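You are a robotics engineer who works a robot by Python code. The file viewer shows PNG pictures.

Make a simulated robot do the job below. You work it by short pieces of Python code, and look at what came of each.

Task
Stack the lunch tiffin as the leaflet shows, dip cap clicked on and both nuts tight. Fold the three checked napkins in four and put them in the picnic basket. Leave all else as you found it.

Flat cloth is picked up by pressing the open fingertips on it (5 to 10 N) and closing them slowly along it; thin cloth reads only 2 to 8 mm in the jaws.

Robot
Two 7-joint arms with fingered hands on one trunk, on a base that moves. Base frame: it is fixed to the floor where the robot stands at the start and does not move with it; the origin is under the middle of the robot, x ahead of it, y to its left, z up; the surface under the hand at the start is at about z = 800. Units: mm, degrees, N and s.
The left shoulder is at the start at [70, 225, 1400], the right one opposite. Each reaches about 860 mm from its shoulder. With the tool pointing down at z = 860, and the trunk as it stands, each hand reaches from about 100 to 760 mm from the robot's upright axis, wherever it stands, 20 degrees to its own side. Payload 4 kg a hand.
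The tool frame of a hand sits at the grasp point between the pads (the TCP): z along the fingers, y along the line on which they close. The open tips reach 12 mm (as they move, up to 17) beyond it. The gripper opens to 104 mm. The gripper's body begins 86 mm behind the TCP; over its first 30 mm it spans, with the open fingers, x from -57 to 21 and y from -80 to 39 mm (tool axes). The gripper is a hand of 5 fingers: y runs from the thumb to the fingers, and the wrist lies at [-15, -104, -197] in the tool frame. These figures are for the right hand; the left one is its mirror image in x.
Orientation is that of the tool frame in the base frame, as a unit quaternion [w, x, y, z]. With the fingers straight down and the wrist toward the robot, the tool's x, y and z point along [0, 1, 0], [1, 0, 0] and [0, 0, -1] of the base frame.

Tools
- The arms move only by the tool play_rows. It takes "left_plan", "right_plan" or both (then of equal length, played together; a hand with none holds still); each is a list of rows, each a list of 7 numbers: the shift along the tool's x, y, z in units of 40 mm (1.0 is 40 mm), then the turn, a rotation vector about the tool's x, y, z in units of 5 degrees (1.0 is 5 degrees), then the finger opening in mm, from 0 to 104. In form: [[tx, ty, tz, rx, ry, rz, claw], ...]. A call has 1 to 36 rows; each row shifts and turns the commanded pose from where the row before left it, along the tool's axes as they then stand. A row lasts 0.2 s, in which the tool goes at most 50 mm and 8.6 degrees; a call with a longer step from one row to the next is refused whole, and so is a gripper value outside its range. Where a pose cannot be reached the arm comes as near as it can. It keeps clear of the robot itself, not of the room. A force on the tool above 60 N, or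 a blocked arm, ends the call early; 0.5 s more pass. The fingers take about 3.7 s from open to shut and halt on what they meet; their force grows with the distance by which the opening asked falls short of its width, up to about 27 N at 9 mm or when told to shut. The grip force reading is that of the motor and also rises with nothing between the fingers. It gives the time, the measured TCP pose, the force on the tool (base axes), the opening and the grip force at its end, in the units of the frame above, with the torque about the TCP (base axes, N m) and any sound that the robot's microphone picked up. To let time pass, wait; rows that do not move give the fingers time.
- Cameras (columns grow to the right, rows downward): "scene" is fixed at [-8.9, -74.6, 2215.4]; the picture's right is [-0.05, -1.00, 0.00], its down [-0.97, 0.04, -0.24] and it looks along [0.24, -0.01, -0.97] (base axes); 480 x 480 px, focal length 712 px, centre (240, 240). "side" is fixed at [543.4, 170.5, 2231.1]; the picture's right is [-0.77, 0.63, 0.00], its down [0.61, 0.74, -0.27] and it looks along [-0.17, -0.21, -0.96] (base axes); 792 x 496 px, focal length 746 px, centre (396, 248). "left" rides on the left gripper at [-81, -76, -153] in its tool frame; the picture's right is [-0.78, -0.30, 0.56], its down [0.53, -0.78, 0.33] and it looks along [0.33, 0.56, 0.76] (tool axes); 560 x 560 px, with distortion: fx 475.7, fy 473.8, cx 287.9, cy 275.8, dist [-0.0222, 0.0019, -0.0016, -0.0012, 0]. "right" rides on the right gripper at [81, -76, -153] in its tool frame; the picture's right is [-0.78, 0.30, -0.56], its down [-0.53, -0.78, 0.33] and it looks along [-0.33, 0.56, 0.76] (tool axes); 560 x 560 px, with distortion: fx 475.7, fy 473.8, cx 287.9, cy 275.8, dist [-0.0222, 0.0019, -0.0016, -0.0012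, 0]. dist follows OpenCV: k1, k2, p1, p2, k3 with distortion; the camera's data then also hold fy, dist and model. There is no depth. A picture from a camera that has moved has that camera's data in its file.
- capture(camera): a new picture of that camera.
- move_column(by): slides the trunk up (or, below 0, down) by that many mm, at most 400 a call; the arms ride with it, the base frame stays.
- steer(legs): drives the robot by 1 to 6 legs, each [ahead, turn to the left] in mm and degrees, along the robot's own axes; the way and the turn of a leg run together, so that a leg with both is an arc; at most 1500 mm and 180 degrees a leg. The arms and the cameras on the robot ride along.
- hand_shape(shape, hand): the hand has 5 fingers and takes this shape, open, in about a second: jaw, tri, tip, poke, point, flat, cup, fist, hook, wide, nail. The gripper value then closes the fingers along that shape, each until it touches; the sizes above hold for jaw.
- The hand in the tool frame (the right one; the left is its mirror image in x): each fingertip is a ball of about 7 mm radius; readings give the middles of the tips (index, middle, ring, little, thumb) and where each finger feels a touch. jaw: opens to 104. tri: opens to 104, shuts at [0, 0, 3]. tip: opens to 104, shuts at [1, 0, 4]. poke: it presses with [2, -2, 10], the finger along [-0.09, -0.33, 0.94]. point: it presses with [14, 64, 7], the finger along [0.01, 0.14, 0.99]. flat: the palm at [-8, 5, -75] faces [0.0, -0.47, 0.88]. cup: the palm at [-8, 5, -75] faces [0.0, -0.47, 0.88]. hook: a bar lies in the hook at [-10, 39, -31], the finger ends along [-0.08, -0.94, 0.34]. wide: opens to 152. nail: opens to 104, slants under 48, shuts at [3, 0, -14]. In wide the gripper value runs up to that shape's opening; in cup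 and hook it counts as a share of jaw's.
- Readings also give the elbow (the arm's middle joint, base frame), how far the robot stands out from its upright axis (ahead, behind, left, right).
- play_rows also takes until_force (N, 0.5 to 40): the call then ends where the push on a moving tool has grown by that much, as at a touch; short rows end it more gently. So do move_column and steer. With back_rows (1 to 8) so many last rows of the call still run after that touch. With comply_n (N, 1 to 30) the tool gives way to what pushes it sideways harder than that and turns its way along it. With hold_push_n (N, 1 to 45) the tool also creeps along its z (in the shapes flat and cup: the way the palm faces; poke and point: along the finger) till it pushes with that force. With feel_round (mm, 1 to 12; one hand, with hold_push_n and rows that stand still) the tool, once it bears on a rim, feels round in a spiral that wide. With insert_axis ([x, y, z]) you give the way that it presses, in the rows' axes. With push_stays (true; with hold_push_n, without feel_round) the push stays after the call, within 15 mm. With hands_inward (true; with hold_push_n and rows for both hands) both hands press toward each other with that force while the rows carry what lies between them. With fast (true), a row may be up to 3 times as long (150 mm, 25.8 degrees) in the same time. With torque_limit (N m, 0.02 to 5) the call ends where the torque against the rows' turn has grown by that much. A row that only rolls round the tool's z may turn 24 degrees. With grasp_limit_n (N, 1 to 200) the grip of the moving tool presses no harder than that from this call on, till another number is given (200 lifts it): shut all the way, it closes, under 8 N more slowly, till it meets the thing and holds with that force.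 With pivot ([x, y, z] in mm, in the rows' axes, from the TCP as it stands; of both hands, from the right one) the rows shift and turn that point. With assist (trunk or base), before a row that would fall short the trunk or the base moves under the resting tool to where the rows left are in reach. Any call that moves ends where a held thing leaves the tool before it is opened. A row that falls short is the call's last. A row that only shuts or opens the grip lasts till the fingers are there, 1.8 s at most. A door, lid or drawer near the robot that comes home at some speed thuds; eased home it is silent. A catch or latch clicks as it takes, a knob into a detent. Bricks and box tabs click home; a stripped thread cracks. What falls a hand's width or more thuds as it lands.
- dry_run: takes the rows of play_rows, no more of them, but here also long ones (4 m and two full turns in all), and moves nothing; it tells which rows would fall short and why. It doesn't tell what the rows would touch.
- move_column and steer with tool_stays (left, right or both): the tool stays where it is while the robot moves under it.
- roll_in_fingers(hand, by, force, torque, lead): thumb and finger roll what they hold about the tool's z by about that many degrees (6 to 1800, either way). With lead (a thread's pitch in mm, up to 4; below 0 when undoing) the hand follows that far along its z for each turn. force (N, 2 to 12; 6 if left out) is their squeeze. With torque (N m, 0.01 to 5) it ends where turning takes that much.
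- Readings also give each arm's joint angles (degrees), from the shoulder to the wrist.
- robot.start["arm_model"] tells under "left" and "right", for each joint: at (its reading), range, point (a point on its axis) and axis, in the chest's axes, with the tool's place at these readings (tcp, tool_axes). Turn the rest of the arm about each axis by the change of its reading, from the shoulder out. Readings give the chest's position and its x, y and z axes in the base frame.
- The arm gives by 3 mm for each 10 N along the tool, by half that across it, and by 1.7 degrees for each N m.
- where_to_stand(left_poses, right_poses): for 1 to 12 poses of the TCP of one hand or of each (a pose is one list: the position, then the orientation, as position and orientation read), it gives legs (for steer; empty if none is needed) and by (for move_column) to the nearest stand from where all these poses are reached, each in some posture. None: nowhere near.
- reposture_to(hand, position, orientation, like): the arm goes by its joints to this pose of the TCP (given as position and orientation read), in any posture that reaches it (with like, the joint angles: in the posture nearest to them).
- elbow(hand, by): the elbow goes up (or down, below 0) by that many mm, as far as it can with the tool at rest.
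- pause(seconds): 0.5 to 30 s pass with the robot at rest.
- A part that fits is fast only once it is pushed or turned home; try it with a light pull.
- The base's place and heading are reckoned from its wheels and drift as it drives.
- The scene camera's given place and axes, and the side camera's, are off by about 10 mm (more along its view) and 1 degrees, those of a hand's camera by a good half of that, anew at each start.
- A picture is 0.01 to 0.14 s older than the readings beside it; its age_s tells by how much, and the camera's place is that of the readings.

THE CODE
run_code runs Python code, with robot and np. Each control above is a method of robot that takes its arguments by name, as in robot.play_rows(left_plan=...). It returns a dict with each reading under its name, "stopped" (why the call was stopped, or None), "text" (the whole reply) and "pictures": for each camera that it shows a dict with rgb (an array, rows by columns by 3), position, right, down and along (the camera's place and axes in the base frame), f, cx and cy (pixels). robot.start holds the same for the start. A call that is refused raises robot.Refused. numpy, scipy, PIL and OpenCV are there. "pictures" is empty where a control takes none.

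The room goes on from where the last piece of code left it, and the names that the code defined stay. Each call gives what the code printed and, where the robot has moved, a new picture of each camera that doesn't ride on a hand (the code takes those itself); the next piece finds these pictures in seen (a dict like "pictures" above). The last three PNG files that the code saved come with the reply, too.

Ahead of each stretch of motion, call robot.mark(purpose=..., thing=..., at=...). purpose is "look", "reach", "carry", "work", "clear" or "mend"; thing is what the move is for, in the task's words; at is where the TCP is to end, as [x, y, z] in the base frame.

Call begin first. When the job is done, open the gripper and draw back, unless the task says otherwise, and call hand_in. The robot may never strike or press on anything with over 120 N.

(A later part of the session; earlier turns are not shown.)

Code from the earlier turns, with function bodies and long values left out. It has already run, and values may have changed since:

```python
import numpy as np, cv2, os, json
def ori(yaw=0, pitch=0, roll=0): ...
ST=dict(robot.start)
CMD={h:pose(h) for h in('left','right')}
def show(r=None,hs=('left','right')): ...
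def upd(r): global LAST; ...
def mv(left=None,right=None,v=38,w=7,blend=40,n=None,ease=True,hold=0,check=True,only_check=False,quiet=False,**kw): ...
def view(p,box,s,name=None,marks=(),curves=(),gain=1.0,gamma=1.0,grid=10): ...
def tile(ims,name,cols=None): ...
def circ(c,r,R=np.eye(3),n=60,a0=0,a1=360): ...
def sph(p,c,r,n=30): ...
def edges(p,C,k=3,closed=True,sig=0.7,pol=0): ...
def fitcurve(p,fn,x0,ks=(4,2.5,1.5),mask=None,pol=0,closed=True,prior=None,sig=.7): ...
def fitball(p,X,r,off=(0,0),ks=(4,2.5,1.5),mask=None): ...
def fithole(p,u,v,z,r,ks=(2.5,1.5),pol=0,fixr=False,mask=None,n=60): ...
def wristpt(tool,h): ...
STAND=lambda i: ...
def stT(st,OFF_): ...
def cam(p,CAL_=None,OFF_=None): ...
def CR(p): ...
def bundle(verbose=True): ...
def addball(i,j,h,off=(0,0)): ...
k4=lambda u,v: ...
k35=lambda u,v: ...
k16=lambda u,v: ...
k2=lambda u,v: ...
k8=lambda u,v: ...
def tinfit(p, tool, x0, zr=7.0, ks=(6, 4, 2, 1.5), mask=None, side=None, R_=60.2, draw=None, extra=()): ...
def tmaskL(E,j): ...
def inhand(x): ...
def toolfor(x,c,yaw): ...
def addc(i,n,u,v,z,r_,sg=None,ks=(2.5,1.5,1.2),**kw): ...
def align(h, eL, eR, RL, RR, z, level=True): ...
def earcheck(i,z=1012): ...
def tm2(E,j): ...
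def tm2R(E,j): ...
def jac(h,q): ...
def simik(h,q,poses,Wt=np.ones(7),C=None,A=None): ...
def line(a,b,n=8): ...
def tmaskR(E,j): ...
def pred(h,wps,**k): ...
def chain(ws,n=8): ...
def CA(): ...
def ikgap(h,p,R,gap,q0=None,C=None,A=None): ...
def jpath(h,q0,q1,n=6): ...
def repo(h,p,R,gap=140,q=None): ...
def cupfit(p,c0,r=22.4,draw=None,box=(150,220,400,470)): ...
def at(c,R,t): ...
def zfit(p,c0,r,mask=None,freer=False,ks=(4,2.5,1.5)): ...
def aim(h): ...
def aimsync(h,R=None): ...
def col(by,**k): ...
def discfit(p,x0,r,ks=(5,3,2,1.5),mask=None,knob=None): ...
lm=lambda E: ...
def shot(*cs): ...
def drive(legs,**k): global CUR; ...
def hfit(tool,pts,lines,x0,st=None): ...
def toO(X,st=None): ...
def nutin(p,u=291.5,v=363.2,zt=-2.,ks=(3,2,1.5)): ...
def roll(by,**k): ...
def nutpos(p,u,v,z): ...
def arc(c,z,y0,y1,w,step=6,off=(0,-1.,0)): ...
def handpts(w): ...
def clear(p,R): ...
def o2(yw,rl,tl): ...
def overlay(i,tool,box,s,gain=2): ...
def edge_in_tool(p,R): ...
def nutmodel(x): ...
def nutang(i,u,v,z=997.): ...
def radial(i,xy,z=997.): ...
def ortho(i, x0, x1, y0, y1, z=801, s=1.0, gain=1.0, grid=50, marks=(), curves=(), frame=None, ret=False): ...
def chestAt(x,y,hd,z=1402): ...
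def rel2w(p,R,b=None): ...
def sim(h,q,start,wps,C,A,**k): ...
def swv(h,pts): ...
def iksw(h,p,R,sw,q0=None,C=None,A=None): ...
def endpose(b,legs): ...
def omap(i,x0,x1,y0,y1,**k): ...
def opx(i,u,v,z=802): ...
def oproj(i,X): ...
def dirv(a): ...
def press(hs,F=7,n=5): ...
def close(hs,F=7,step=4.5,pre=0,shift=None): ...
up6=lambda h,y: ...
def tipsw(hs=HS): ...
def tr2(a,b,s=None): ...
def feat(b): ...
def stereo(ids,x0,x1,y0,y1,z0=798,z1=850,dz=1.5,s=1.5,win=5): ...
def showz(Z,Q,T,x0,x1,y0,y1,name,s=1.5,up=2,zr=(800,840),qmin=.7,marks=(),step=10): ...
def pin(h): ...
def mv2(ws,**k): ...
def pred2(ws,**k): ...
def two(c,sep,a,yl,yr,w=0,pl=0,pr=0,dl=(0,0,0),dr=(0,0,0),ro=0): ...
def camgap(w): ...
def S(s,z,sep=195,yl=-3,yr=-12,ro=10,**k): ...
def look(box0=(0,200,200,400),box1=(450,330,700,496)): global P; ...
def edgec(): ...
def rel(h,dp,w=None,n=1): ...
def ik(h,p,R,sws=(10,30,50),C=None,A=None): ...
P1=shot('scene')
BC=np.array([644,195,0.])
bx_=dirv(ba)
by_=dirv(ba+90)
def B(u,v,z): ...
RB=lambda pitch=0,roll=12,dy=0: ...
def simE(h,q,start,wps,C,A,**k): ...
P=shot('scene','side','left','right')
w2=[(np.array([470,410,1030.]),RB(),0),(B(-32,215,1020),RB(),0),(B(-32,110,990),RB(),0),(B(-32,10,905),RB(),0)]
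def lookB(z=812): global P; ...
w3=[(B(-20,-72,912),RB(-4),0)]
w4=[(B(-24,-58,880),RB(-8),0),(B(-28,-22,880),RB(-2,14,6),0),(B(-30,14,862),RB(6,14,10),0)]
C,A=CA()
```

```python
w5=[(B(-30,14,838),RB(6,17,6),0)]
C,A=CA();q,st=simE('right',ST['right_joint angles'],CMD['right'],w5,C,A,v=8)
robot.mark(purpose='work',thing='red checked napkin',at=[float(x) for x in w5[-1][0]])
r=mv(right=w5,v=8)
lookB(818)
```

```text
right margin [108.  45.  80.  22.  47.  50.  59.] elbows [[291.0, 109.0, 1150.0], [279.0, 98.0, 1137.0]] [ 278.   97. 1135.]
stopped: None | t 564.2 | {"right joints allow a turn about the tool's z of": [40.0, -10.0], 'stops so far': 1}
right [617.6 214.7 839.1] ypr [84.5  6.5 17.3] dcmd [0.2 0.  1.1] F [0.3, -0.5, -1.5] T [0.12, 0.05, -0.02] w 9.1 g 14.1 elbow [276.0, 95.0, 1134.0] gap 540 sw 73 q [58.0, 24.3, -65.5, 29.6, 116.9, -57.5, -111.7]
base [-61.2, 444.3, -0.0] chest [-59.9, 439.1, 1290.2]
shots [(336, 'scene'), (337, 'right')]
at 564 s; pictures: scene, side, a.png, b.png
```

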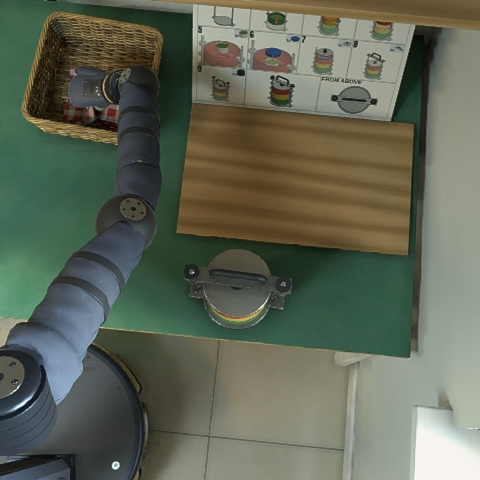

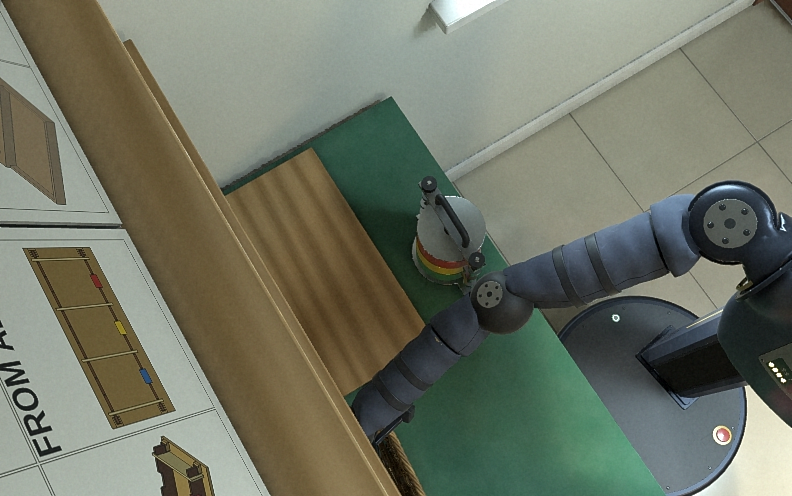

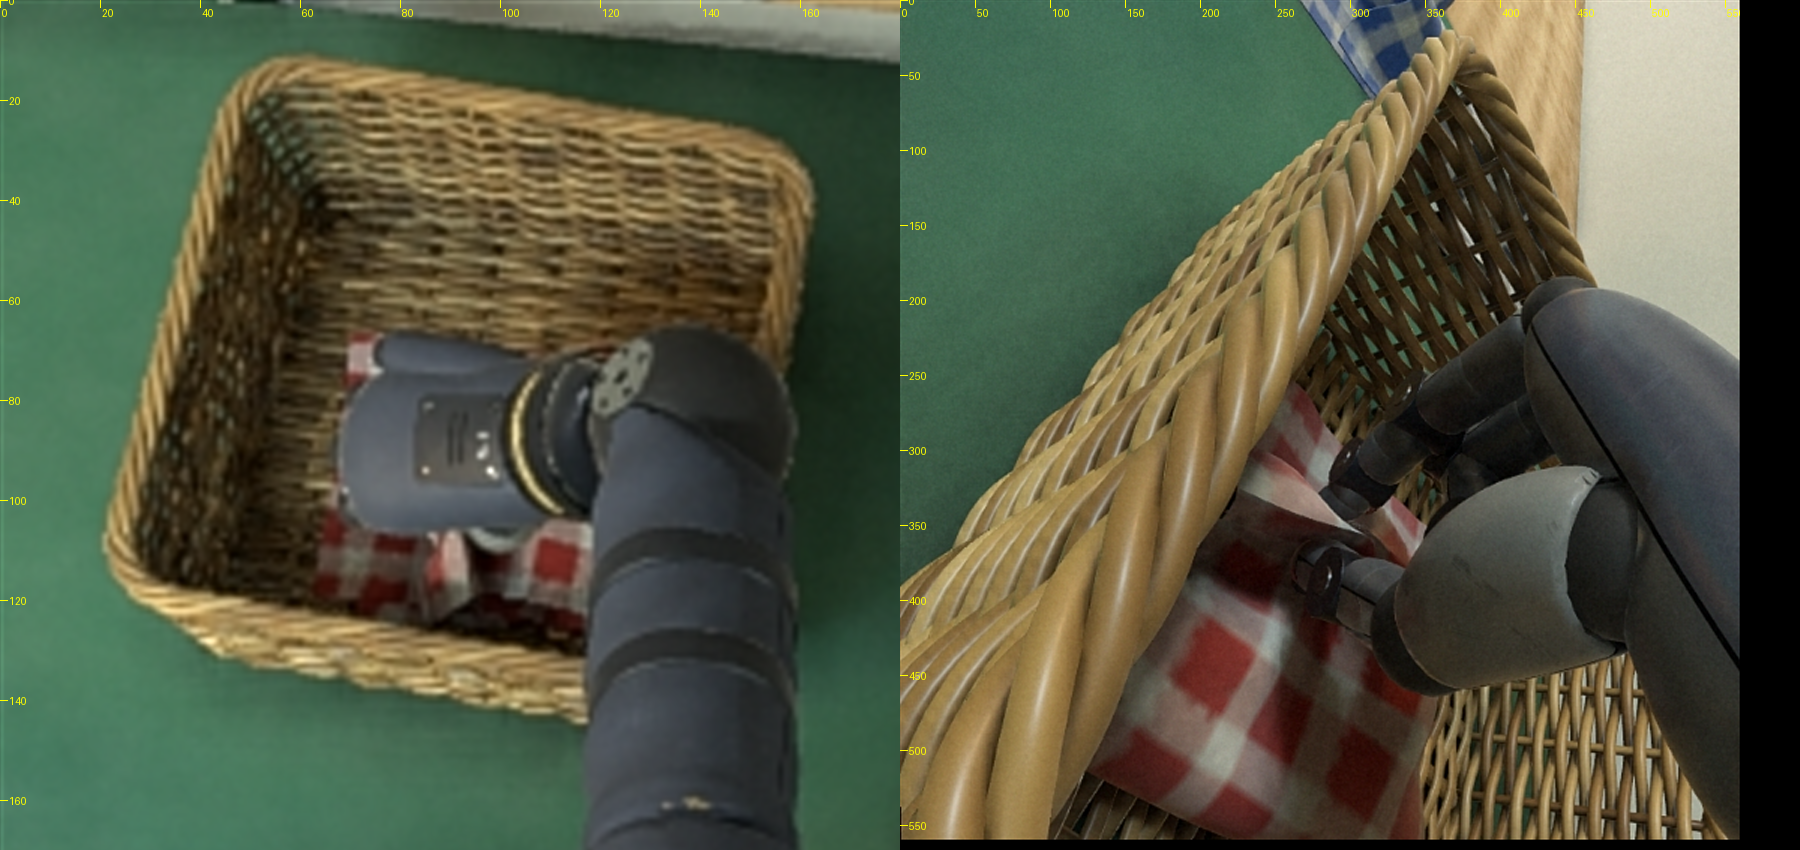

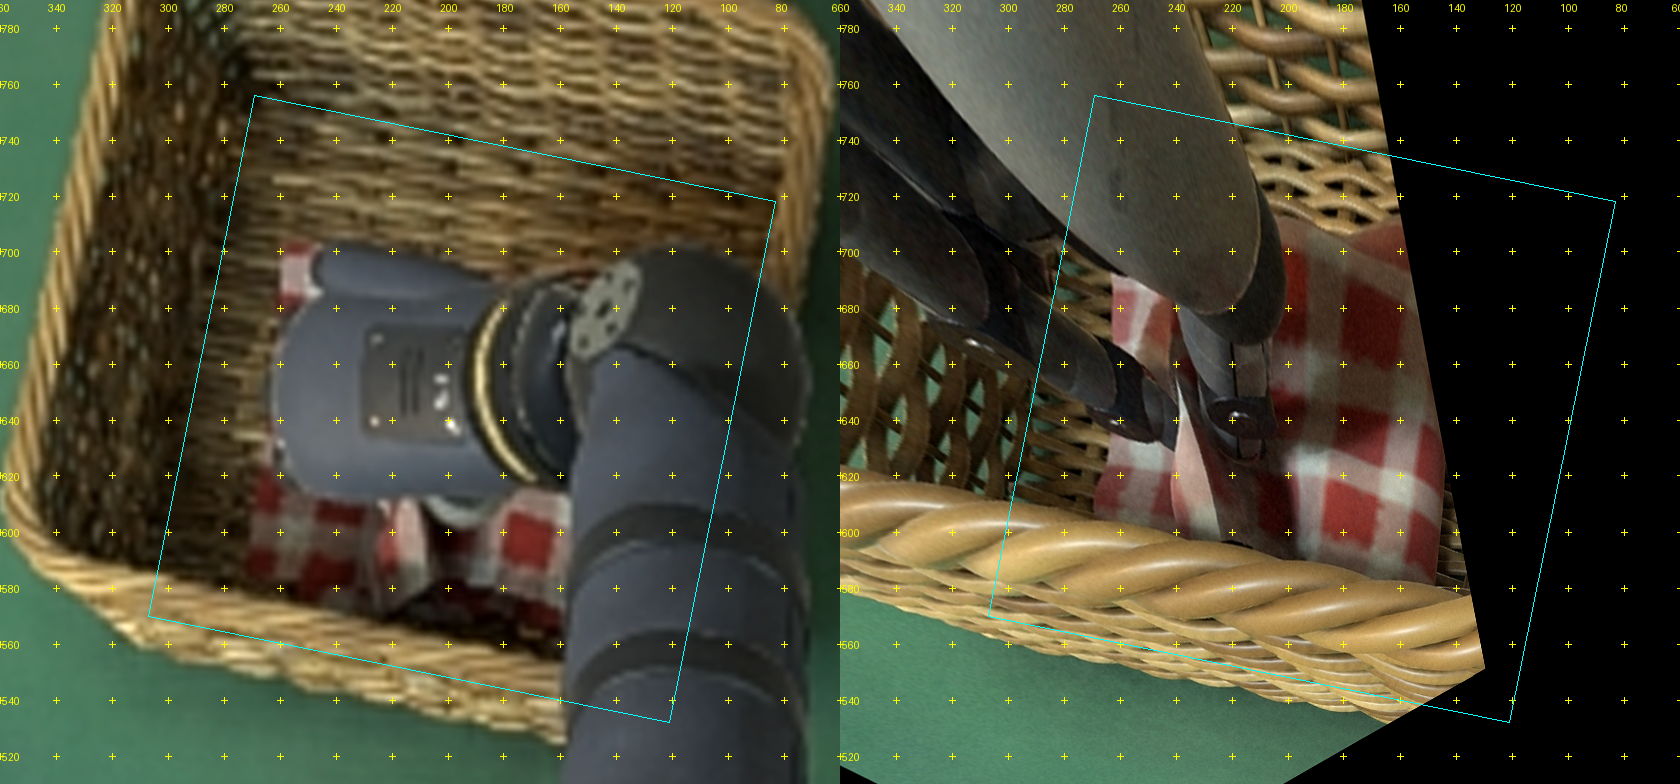

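```python
robot.mark(purpose='clear',thing='red checked napkin',at=[float(x) for x in B(-40,-25,935)])
r=mv(right=[(B(-30,16,843),RB(6,17,6),24),(B(-30,18,852),RB(6,17,6),44)],n=7,blend=3,grasp_limit_n=200)
r=mv(right=[(B(-30,14,890),RB(2,12,2),44),(B(-25,-25,945),RB(-8,4,0),44)],v=22,blend=20)
lookB(820)
```

```text
stopped: None | t 566.0 | {"right joints allow a turn about the tool's z of": [40.0, -10.0], 'stops so far': 1}
right [618.1 218.2 852.1] ypr [84.5  6.5 17.2] dcmd [-0.1 -0.4  0.1] F [-0.9, 2.2, -2.4] T [-0.02, -0.13, -0.19] w 42.6 g 0.0 elbow [275.0, 83.0, 1141.0] gap 528 sw 77 q [59.2, 26.7, -69.6, 34.5, 119.1, -55.9, -108.5]
base [-61.2, 444.3, -0.0] chest [-59.6, 439.4, 1290.3]
stopped: None | t 567.8 | {"right joints allow a turn about the tool's z of": [180.0, -10.0], 'stops so far': 1}
right [613.9 174.9 945.2] ypr [78.4 -7.4  3.9] dcmd [-0.6 -0.6  0.2] F [1.1, 1.6, 1.0] T [-0.29, 0.34, 0.06] w 42.9 g 0.0 elbow [294.0, 66.0, 1209.0] gap 514 sw 83 q [73.3, 30.2, -79.0, 40.3, 107.1, -68.1, -77.5]
base [-61.2, 444.3, -0.0] chest [-59.6, 439.4, 1290.3]
shots [(338, 'scene'), (339, 'right')]
at 568 s; pictures: scene, side, a.png, b.png
```

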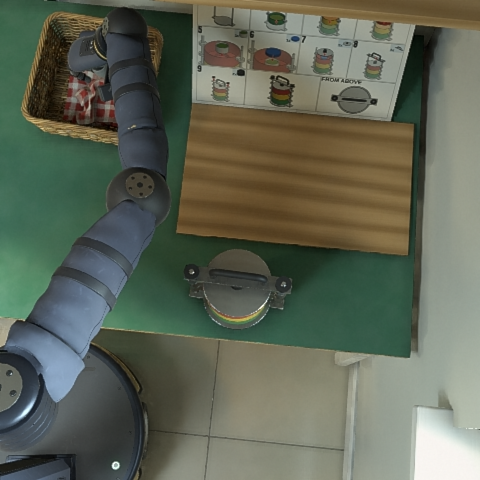

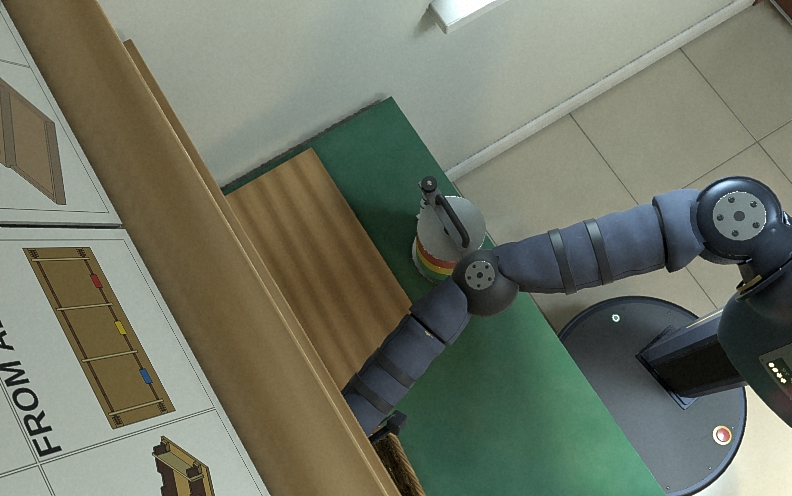

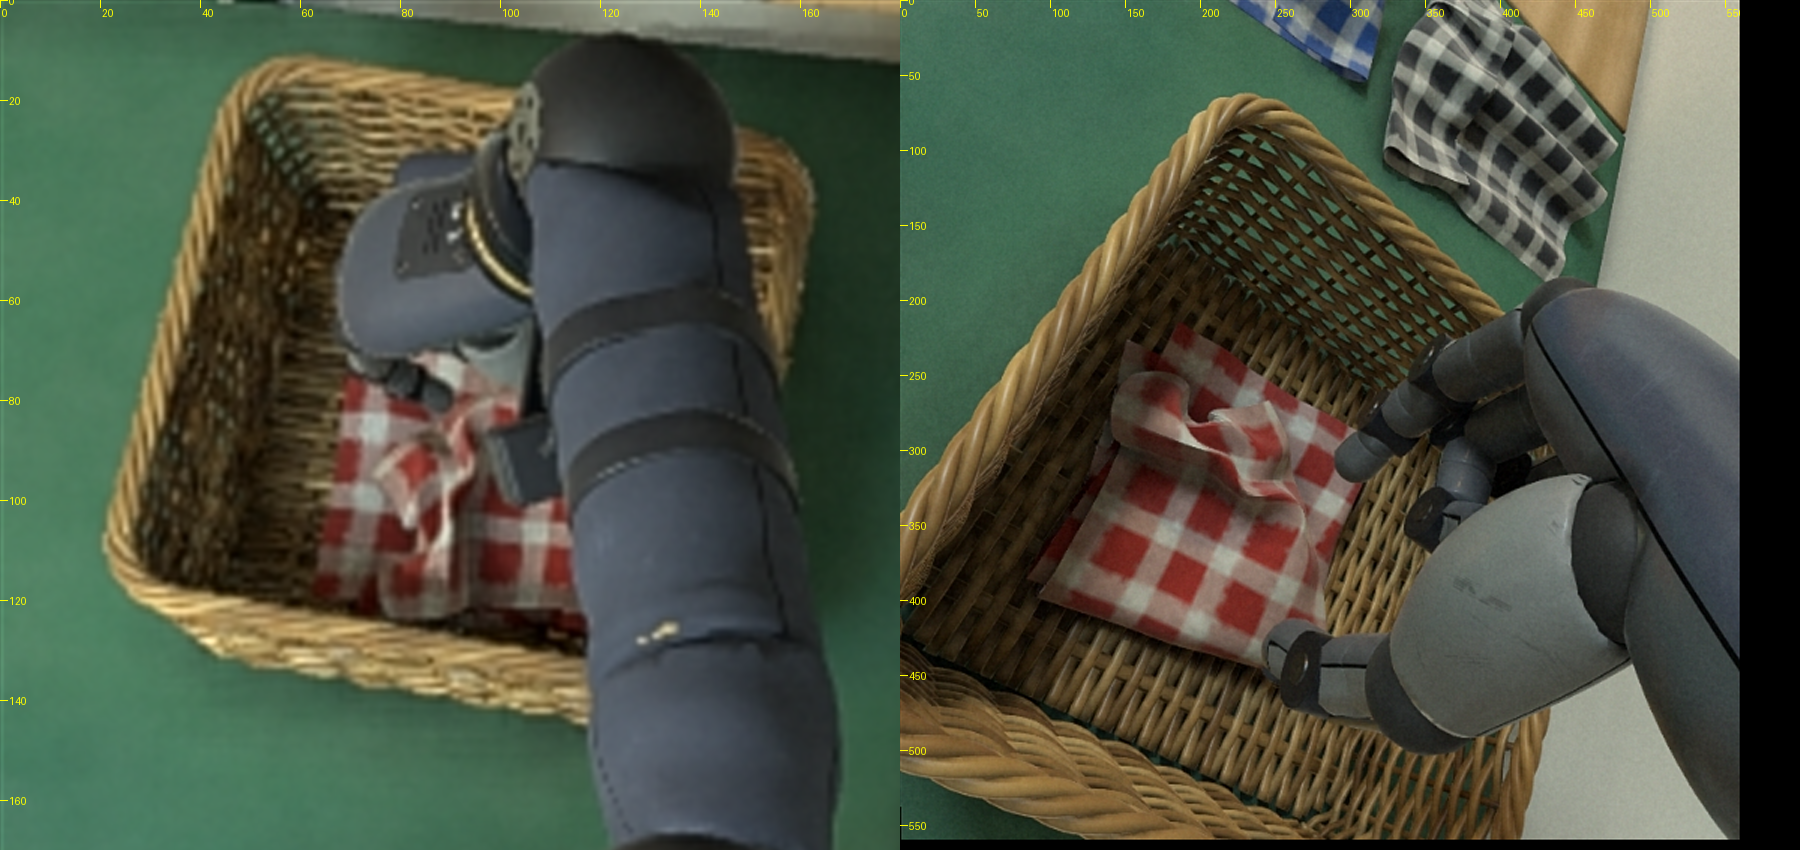

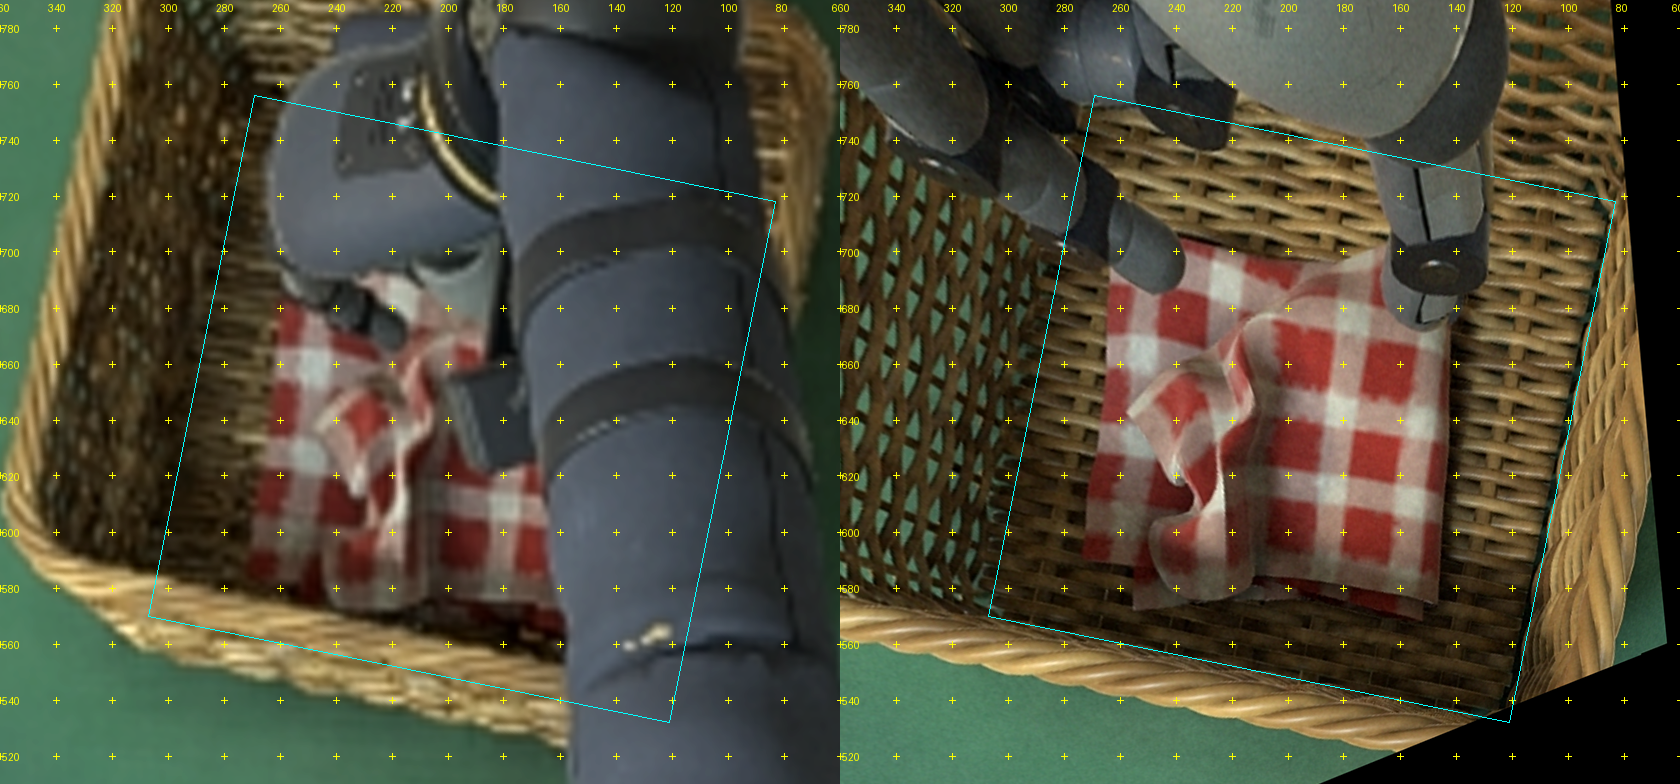

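```python
view(P[1],(110,195,330,415),5,'a.png',grid=20,gain=1.6)
view(P[0],(55,60,125,130),14,'b.png',grid=10,gain=1.4)
```

```text
at 568 s; pictures: a.png, b.png
```

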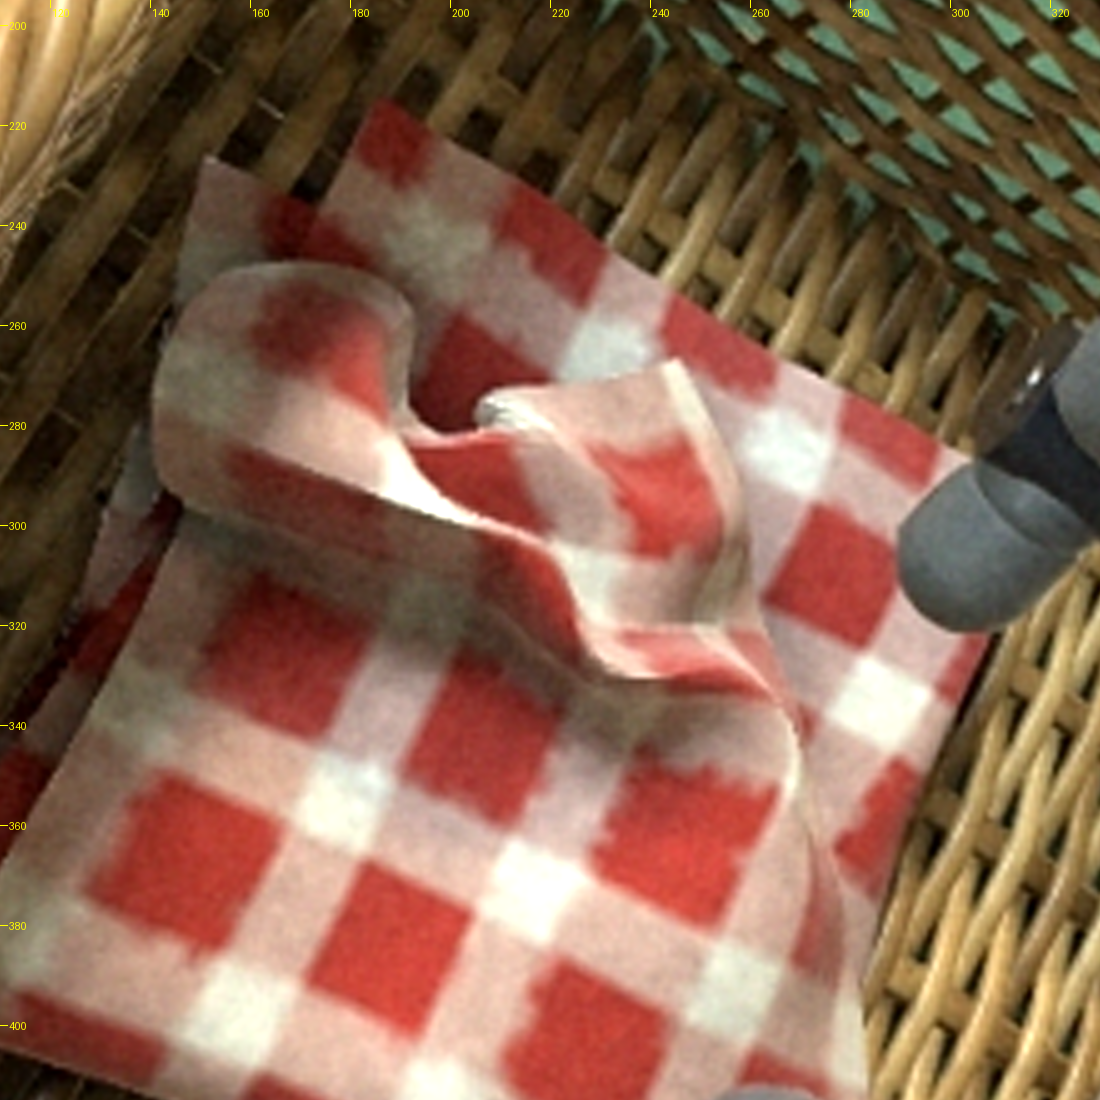

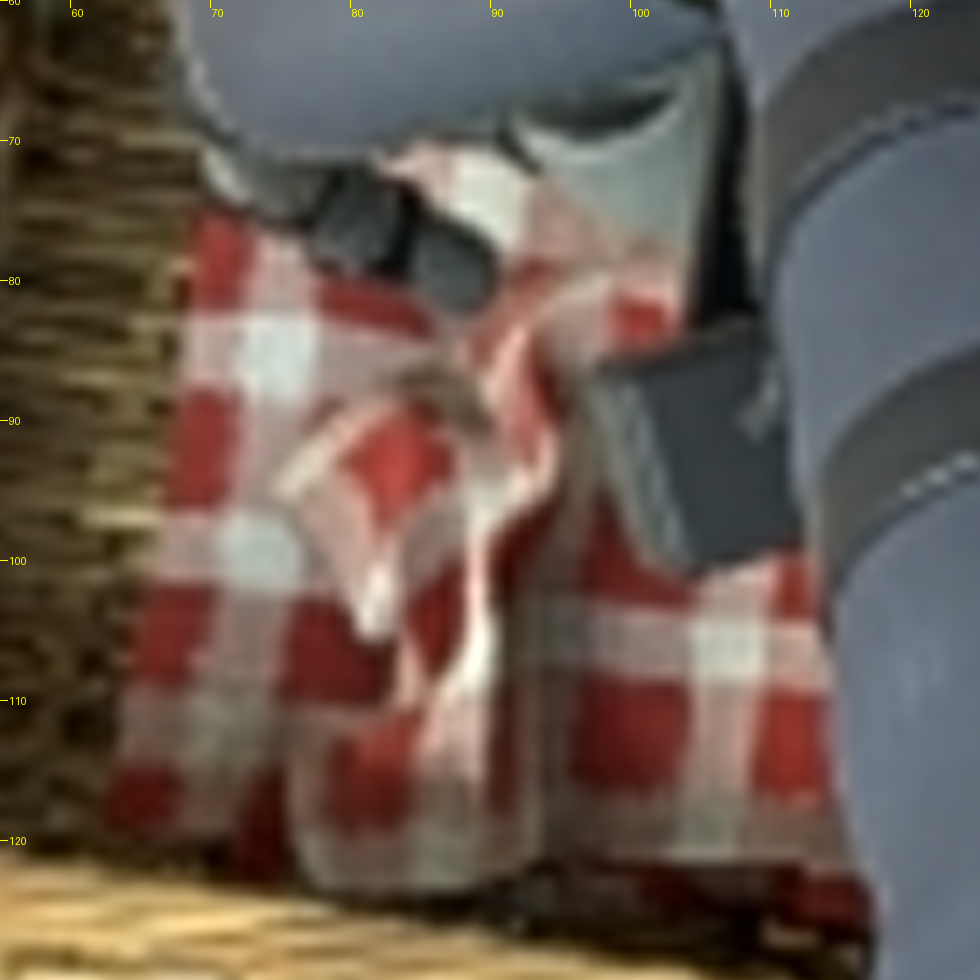

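```python
for nm,a_,b_ in(('corner',(75.0,95.0),(245,267.5)),('redsq',(83,93.5),(239,293)),('S',(81.8,104.5),(207,277)),('near red',(82,115.5),(172,264)),('bottom corner',(62.7,118.5),(186,215)),('white',(74.5,85),(267,284)),('crest',(89.3,106),(193,294))):
    print(nm,tr2(a_,b_,[P[0],P[1]]))
```

```text
corner ([617.3, 236.2, 867.5], [2.5, 2.5])
redsq ([617.7, 219.3, 870.4], [1.5, 1.5])
S ([603.9, 226.9, 849.7], [2.4, 2.4])
near red ([586.2, 230.2, 834.6], [2.7, 2.7])
bottom corner ([590.2, 274.3, 813.9], [2.6, 2.6])
white ([648.2, 242.3, 845.3], [0.8, 0.8])
crest ([594.7, 209.7, 861.4], [2.5, 2.5])
at 568 s; pictures: none, as the robot has not moved
```

```python
Rs=ori(5,2,0)
w6=[(np.array([628,226,895.]),Rs,4)]
C,A=CA();q,st=simE('right',ST['right_joint angles'],CMD['right'],w6+[(np.array([636,228,824.]),Rs,4),(np.array([692,250,824.]),ori(5,8,0),4)],C,A)
robot.mark(purpose='reach',thing='red checked napkin',at=[628,226,895])
Pold=P
r=mv(right=w6,w=7.5)
P=shot('scene','right');view(P[1],(60,200,400,560),3,'a.png',grid=20,gain=1.5)
```

```text
right margin [97. 39. 52. 33. 58. 50. 99.] elbows [[292.0, 62.0, 1208.0], [276.0, 38.0, 1202.0], [270.0, 28.0, 1205.0], [273.0, 36.0, 1200.0], [287.0, 95.0, 1154.0]] [ 299.  141. 1146.]
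stopped: None | t 570.7 | {"right joints allow a turn about the tool's z of": [90.0, -10.0], 'stops so far': 1}
right [627.8 225.1 895.3] ypr [ 5.   2.3 -0.5] dcmd [-0.2 -0.9  0.3] F [0.2, -0.3, -0.5] T [0.03, 0.0, -0.05] w 7.8 g 3.1 elbow [274.0, 38.0, 1196.0] gap 484 sw 94 q [70.6, 35.8, -94.2, 70.5, 48.7, -39.7, 51.2]
base [-61.2, 444.3, -0.0] chest [-59.7, 439.3, 1290.0]
shots [(340, 'scene'), (341, 'right')]
at 571 s; pictures: scene, side, a.png
```

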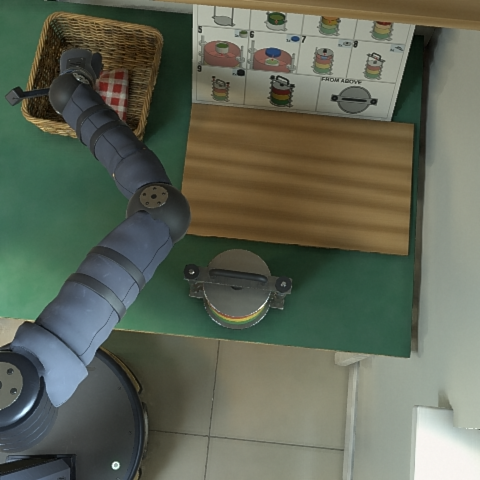

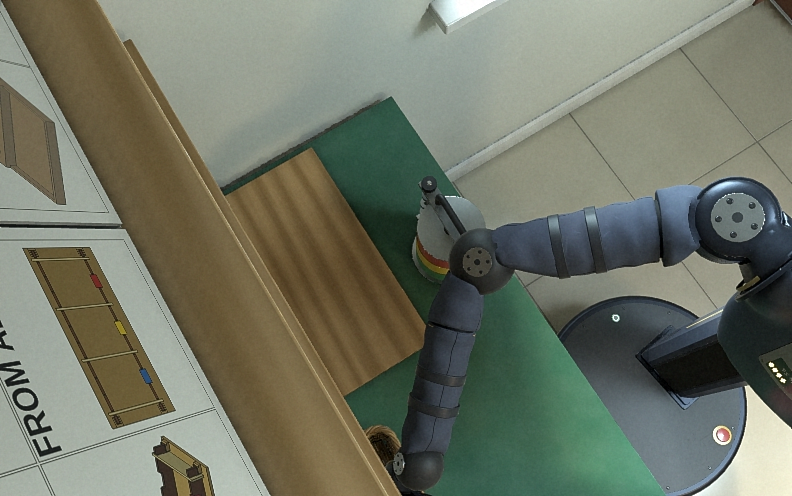

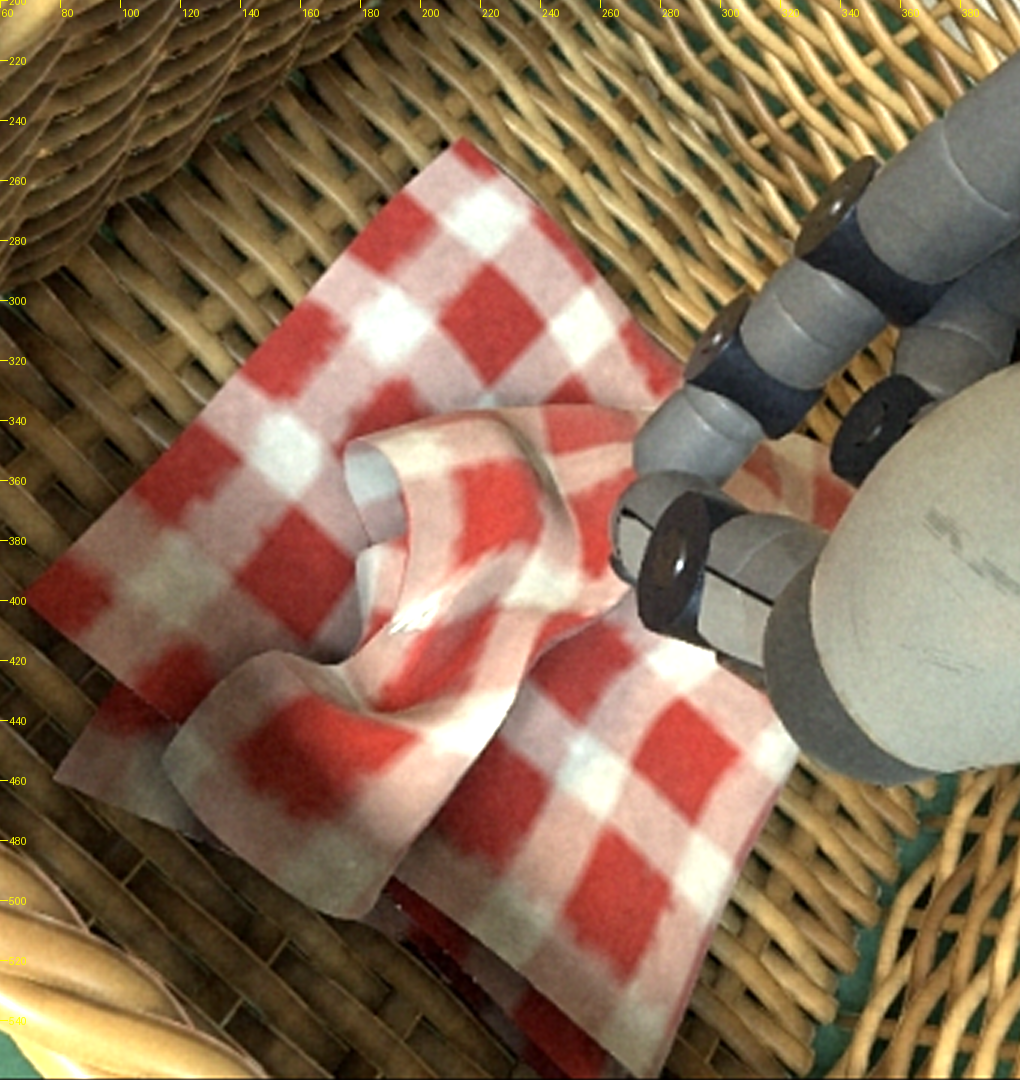

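```python
for nm,a_,b_ in(('corner',(245,267.5),(183,347)),('redsq',(239,293),(225,371)),('S',(207,277),(197,405)),('near red',(172,264),(163,452)),('bottom corner',(186,215),(69,400)),('bottom2',(151,226),(78,459)),('white',(267,284),(190,309)),('white2',(232,267),(156,350))):
    print(nm,tr2(a_,b_,[Pold[1],P[1]]))
print(opx(P[1],214,246,815),opx(P[1],114,452,825))
```

```text
corner ([636.2, 251.5, 832.5], [0.3, 0.3])
redsq ([633.2, 229.8, 842.2], [0.3, 0.3])
S ([612.3, 232.8, 837.4], [1.2, 1.2])
near red ([589.8, 234.0, 829.8], [0.1, 0.1])
bottom corner ([593.8, 278.9, 807.9], [0.5, 0.5])
bottom2 ([574.4, 260.5, 807.4], [0.4, 0.4])
white ([666.0, 255.1, 813.9], [0.2, 0.2])
white2 ([637.4, 257.7, 808.7], [0.5, 0.5])
[709.7 263.5 815. ] [580.6 252.  825. ]
at 571 s; pictures: none, as the robot has not moved
```

```python
T_=np.array(ST['right_fingertips']);print(T_[[0,4]])
Rs=ori(5,0,0);ps=at([638,242,823],Rs,T_[0])
robot.mark(purpose='work',thing='red checked napkin',at=[695,252,818])
r=mv(right=[(ps+[0,0,25],Rs,4),(ps,Rs,4)],v=14,blend=8)
r=upd(robot.play_rows(right_plan=[[0,0,0,0,0,0,4.]]*6,hold_push_n=3.5));show(r,('right',));tipsw(('right',))
Pa=shot('right');view(Pa,(60,200,400,560),3,'a.png',grid=20,gain=1.5)
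```

```text
[[ 1.7  5.1  2.4]
 [ 0.3 -5.4  0.9]]
stopped: None | t 572.4 | {"right joints allow a turn about the tool's z of": [70.0, -10.0], 'stops so far': 1}
right [632.6 239.9 825.7] ypr [ 5.1  0.3 -0.4] dcmd [-0.5  0.   0.3] F [-0.6, 2.0, -2.3] T [-0.25, -0.19, -0.19] w 5.3 g 0.1 elbow [285.0, 82.0, 1163.0] gap 529 sw 96 q [65.6, 27.2, -96.2, 56.2, 50.8, -33.2, 48.3]
base [-61.2, 444.3, -0.0] chest [-59.7, 439.5, 1289.8]
stopped: None | t 574.1 | {'left_mean force': [-0.96, -0.05, 1.96], 'right_mean force': [0.13, 0.84, 1.47], "right joints allow a turn about the tool's z of": [70.0, -10.0], 'stops so far': 1}
right [633.9 240.7 820.8] ypr [ 5.1  0.5 -0.5] dcmd [ 0.8  0.8 -4.6] F [0.2, 0.9, 1.2] T [-0.1, -0.13, -0.13] w 2.3 g 1.4 elbow [286.0, 86.0, 1159.0] gap 533 sw 95 q [65.0, 26.4, -96.0, 54.7, 50.6, -32.3, 48.0]
base [-61.2, 444.3, -0.0] chest [-60.4, 439.5, 1289.8]
right tips [[640.2, 242.3, 817.4], [626.6, 239.7, 818.9]] tool [[1.0, 6.4, 3.5], [-0.4, -7.4, 1.8]] T tool [-0.12, -0.11, 0.13]
shots [(342, 'right')]
at 574 s; pictures: scene, side, a.png
```

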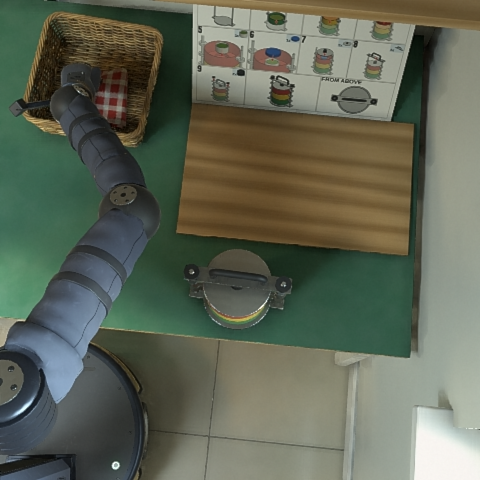

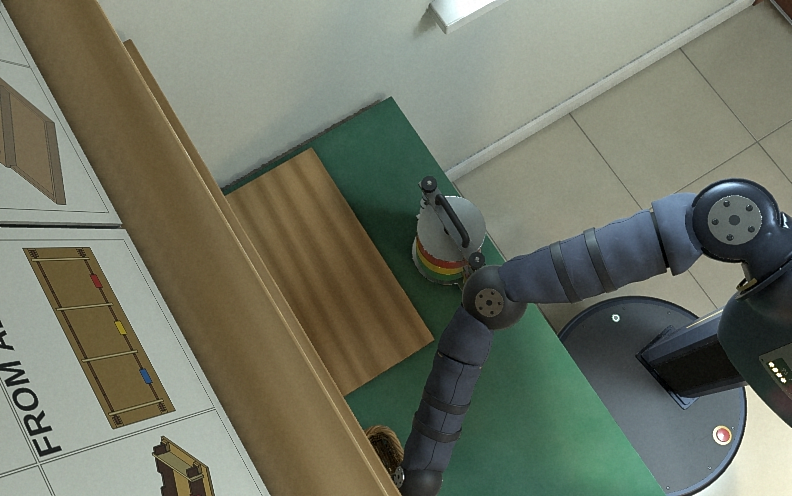

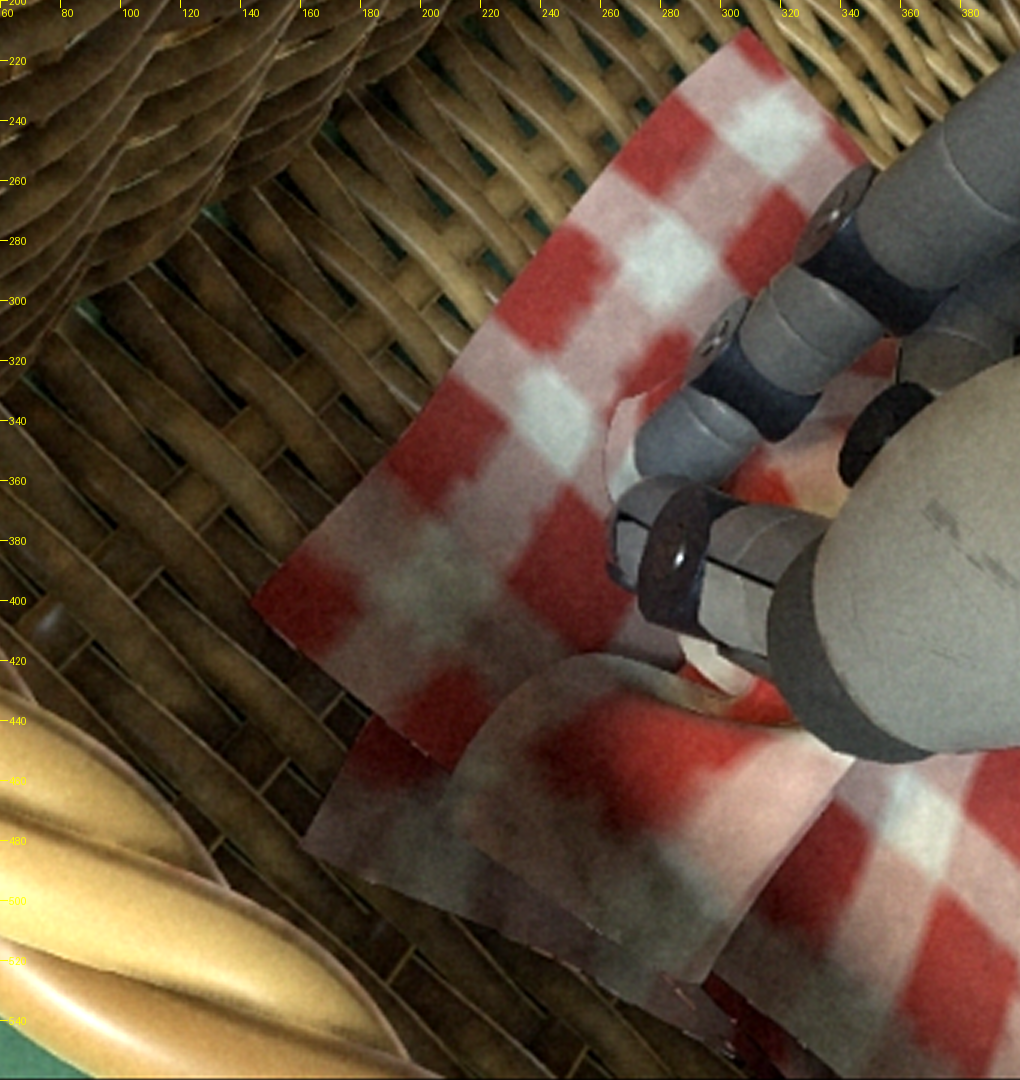

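```python
Pb=shot('scene')
tile([view(P[0],(0,0,180,170),4.5,grid=20,gain=1.2),view(Pb,(0,0,180,170),4.5,grid=20,gain=1.2)],'a.png')
print(P1['rgb'].shape)
import cv2
def shiftOf(p,q,box):
    x0,y0,x1,y1=box;A_=cv2.cvtColor(np.asarray(p['rgb']).astype(np.uint8),cv2.COLOR_RGB2GRAY).astype(np.float32);B_=cv2.cvtColor(np.asarray(q['rgb']).astype(np.uint8),cv2.COLOR_RGB2GRAY).astype(np.float32)
    res=cv2.matchTemplate(B_[y0-8:y1+8,x0-8:x1+8],A_[y0:y1,x0:x1],cv2.TM_CCOEFF_NORMED);k=np.unravel_index(res.argmax(),res.shape);return (k[1]-8,k[0]-8,round(float(res.max()),2))
for q_ in(P[0],Pb): print([shiftOf(P1,q_,b) for b in((40,10,70,30),(135,20,168,50),(15,100,45,130))])
```

```text
shots [(343, 'scene')]
(480, 480, 3)
[(np.int64(0), np.int64(0), 1.0), (np.int64(0), np.int64(0), 0.84), (np.int64(0), np.int64(0), 0.98)]
[(np.int64(0), np.int64(0), 1.0), (np.int64(0), np.int64(0), 0.99), (np.int64(0), np.int64(0), 0.78)]
at 574 s; pictures: a.png
```

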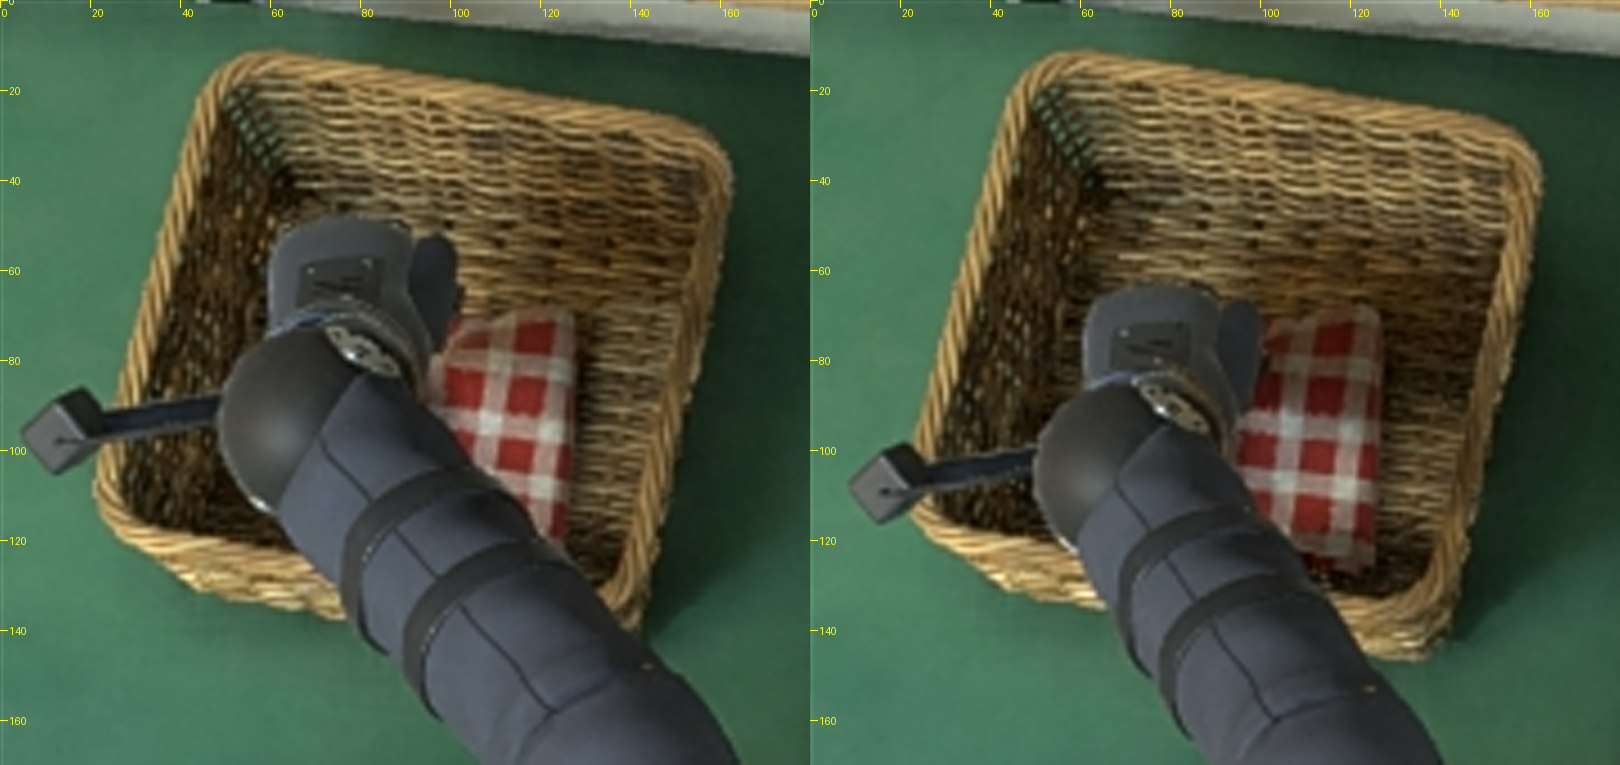

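```python
aimsync('right',Rs);p=CMD['right'][0]
Re=ori(5,7,0)
r=mv(right=[(p+[58,9,0],Re,4)],v=7,ease=False,hold_push_n=3.5);tipsw(('right',))
Pa=shot('right');view(Pa,(60,200,400,560),3,'a.png',grid=20,gain=1.5)
```

```text
stopped: None | t 576.5 | {"right joints allow a turn about the tool's z of": [40.0, 0.0], 'stops so far': 1}
right [690.6 248.9 821.3] ypr [ 5.2  7.2 -0.5] dcmd [0. 0. 0.] F [-1.4, 0.8, 0.6] T [0.01, -0.12, -0.08] w 2.5 g 0.6 elbow [299.0, 143.0, 1146.0] gap 591 sw 93 q [63.7, 16.1, -93.7, 34.2, 56.3, -22.2, 37.5]
base [-61.2, 444.3, -0.0] chest [-60.0, 439.5, 1289.8]
right tips [[697.0, 251.1, 818.3], [682.9, 247.7, 818.3]] tool [[1.6, 6.2, 3.8], [-0.5, -8.1, 2.0]] T tool [-0.12, -0.01, 0.08]
shots [(344, 'right')]
at 577 s; pictures: scene, side, a.png
```

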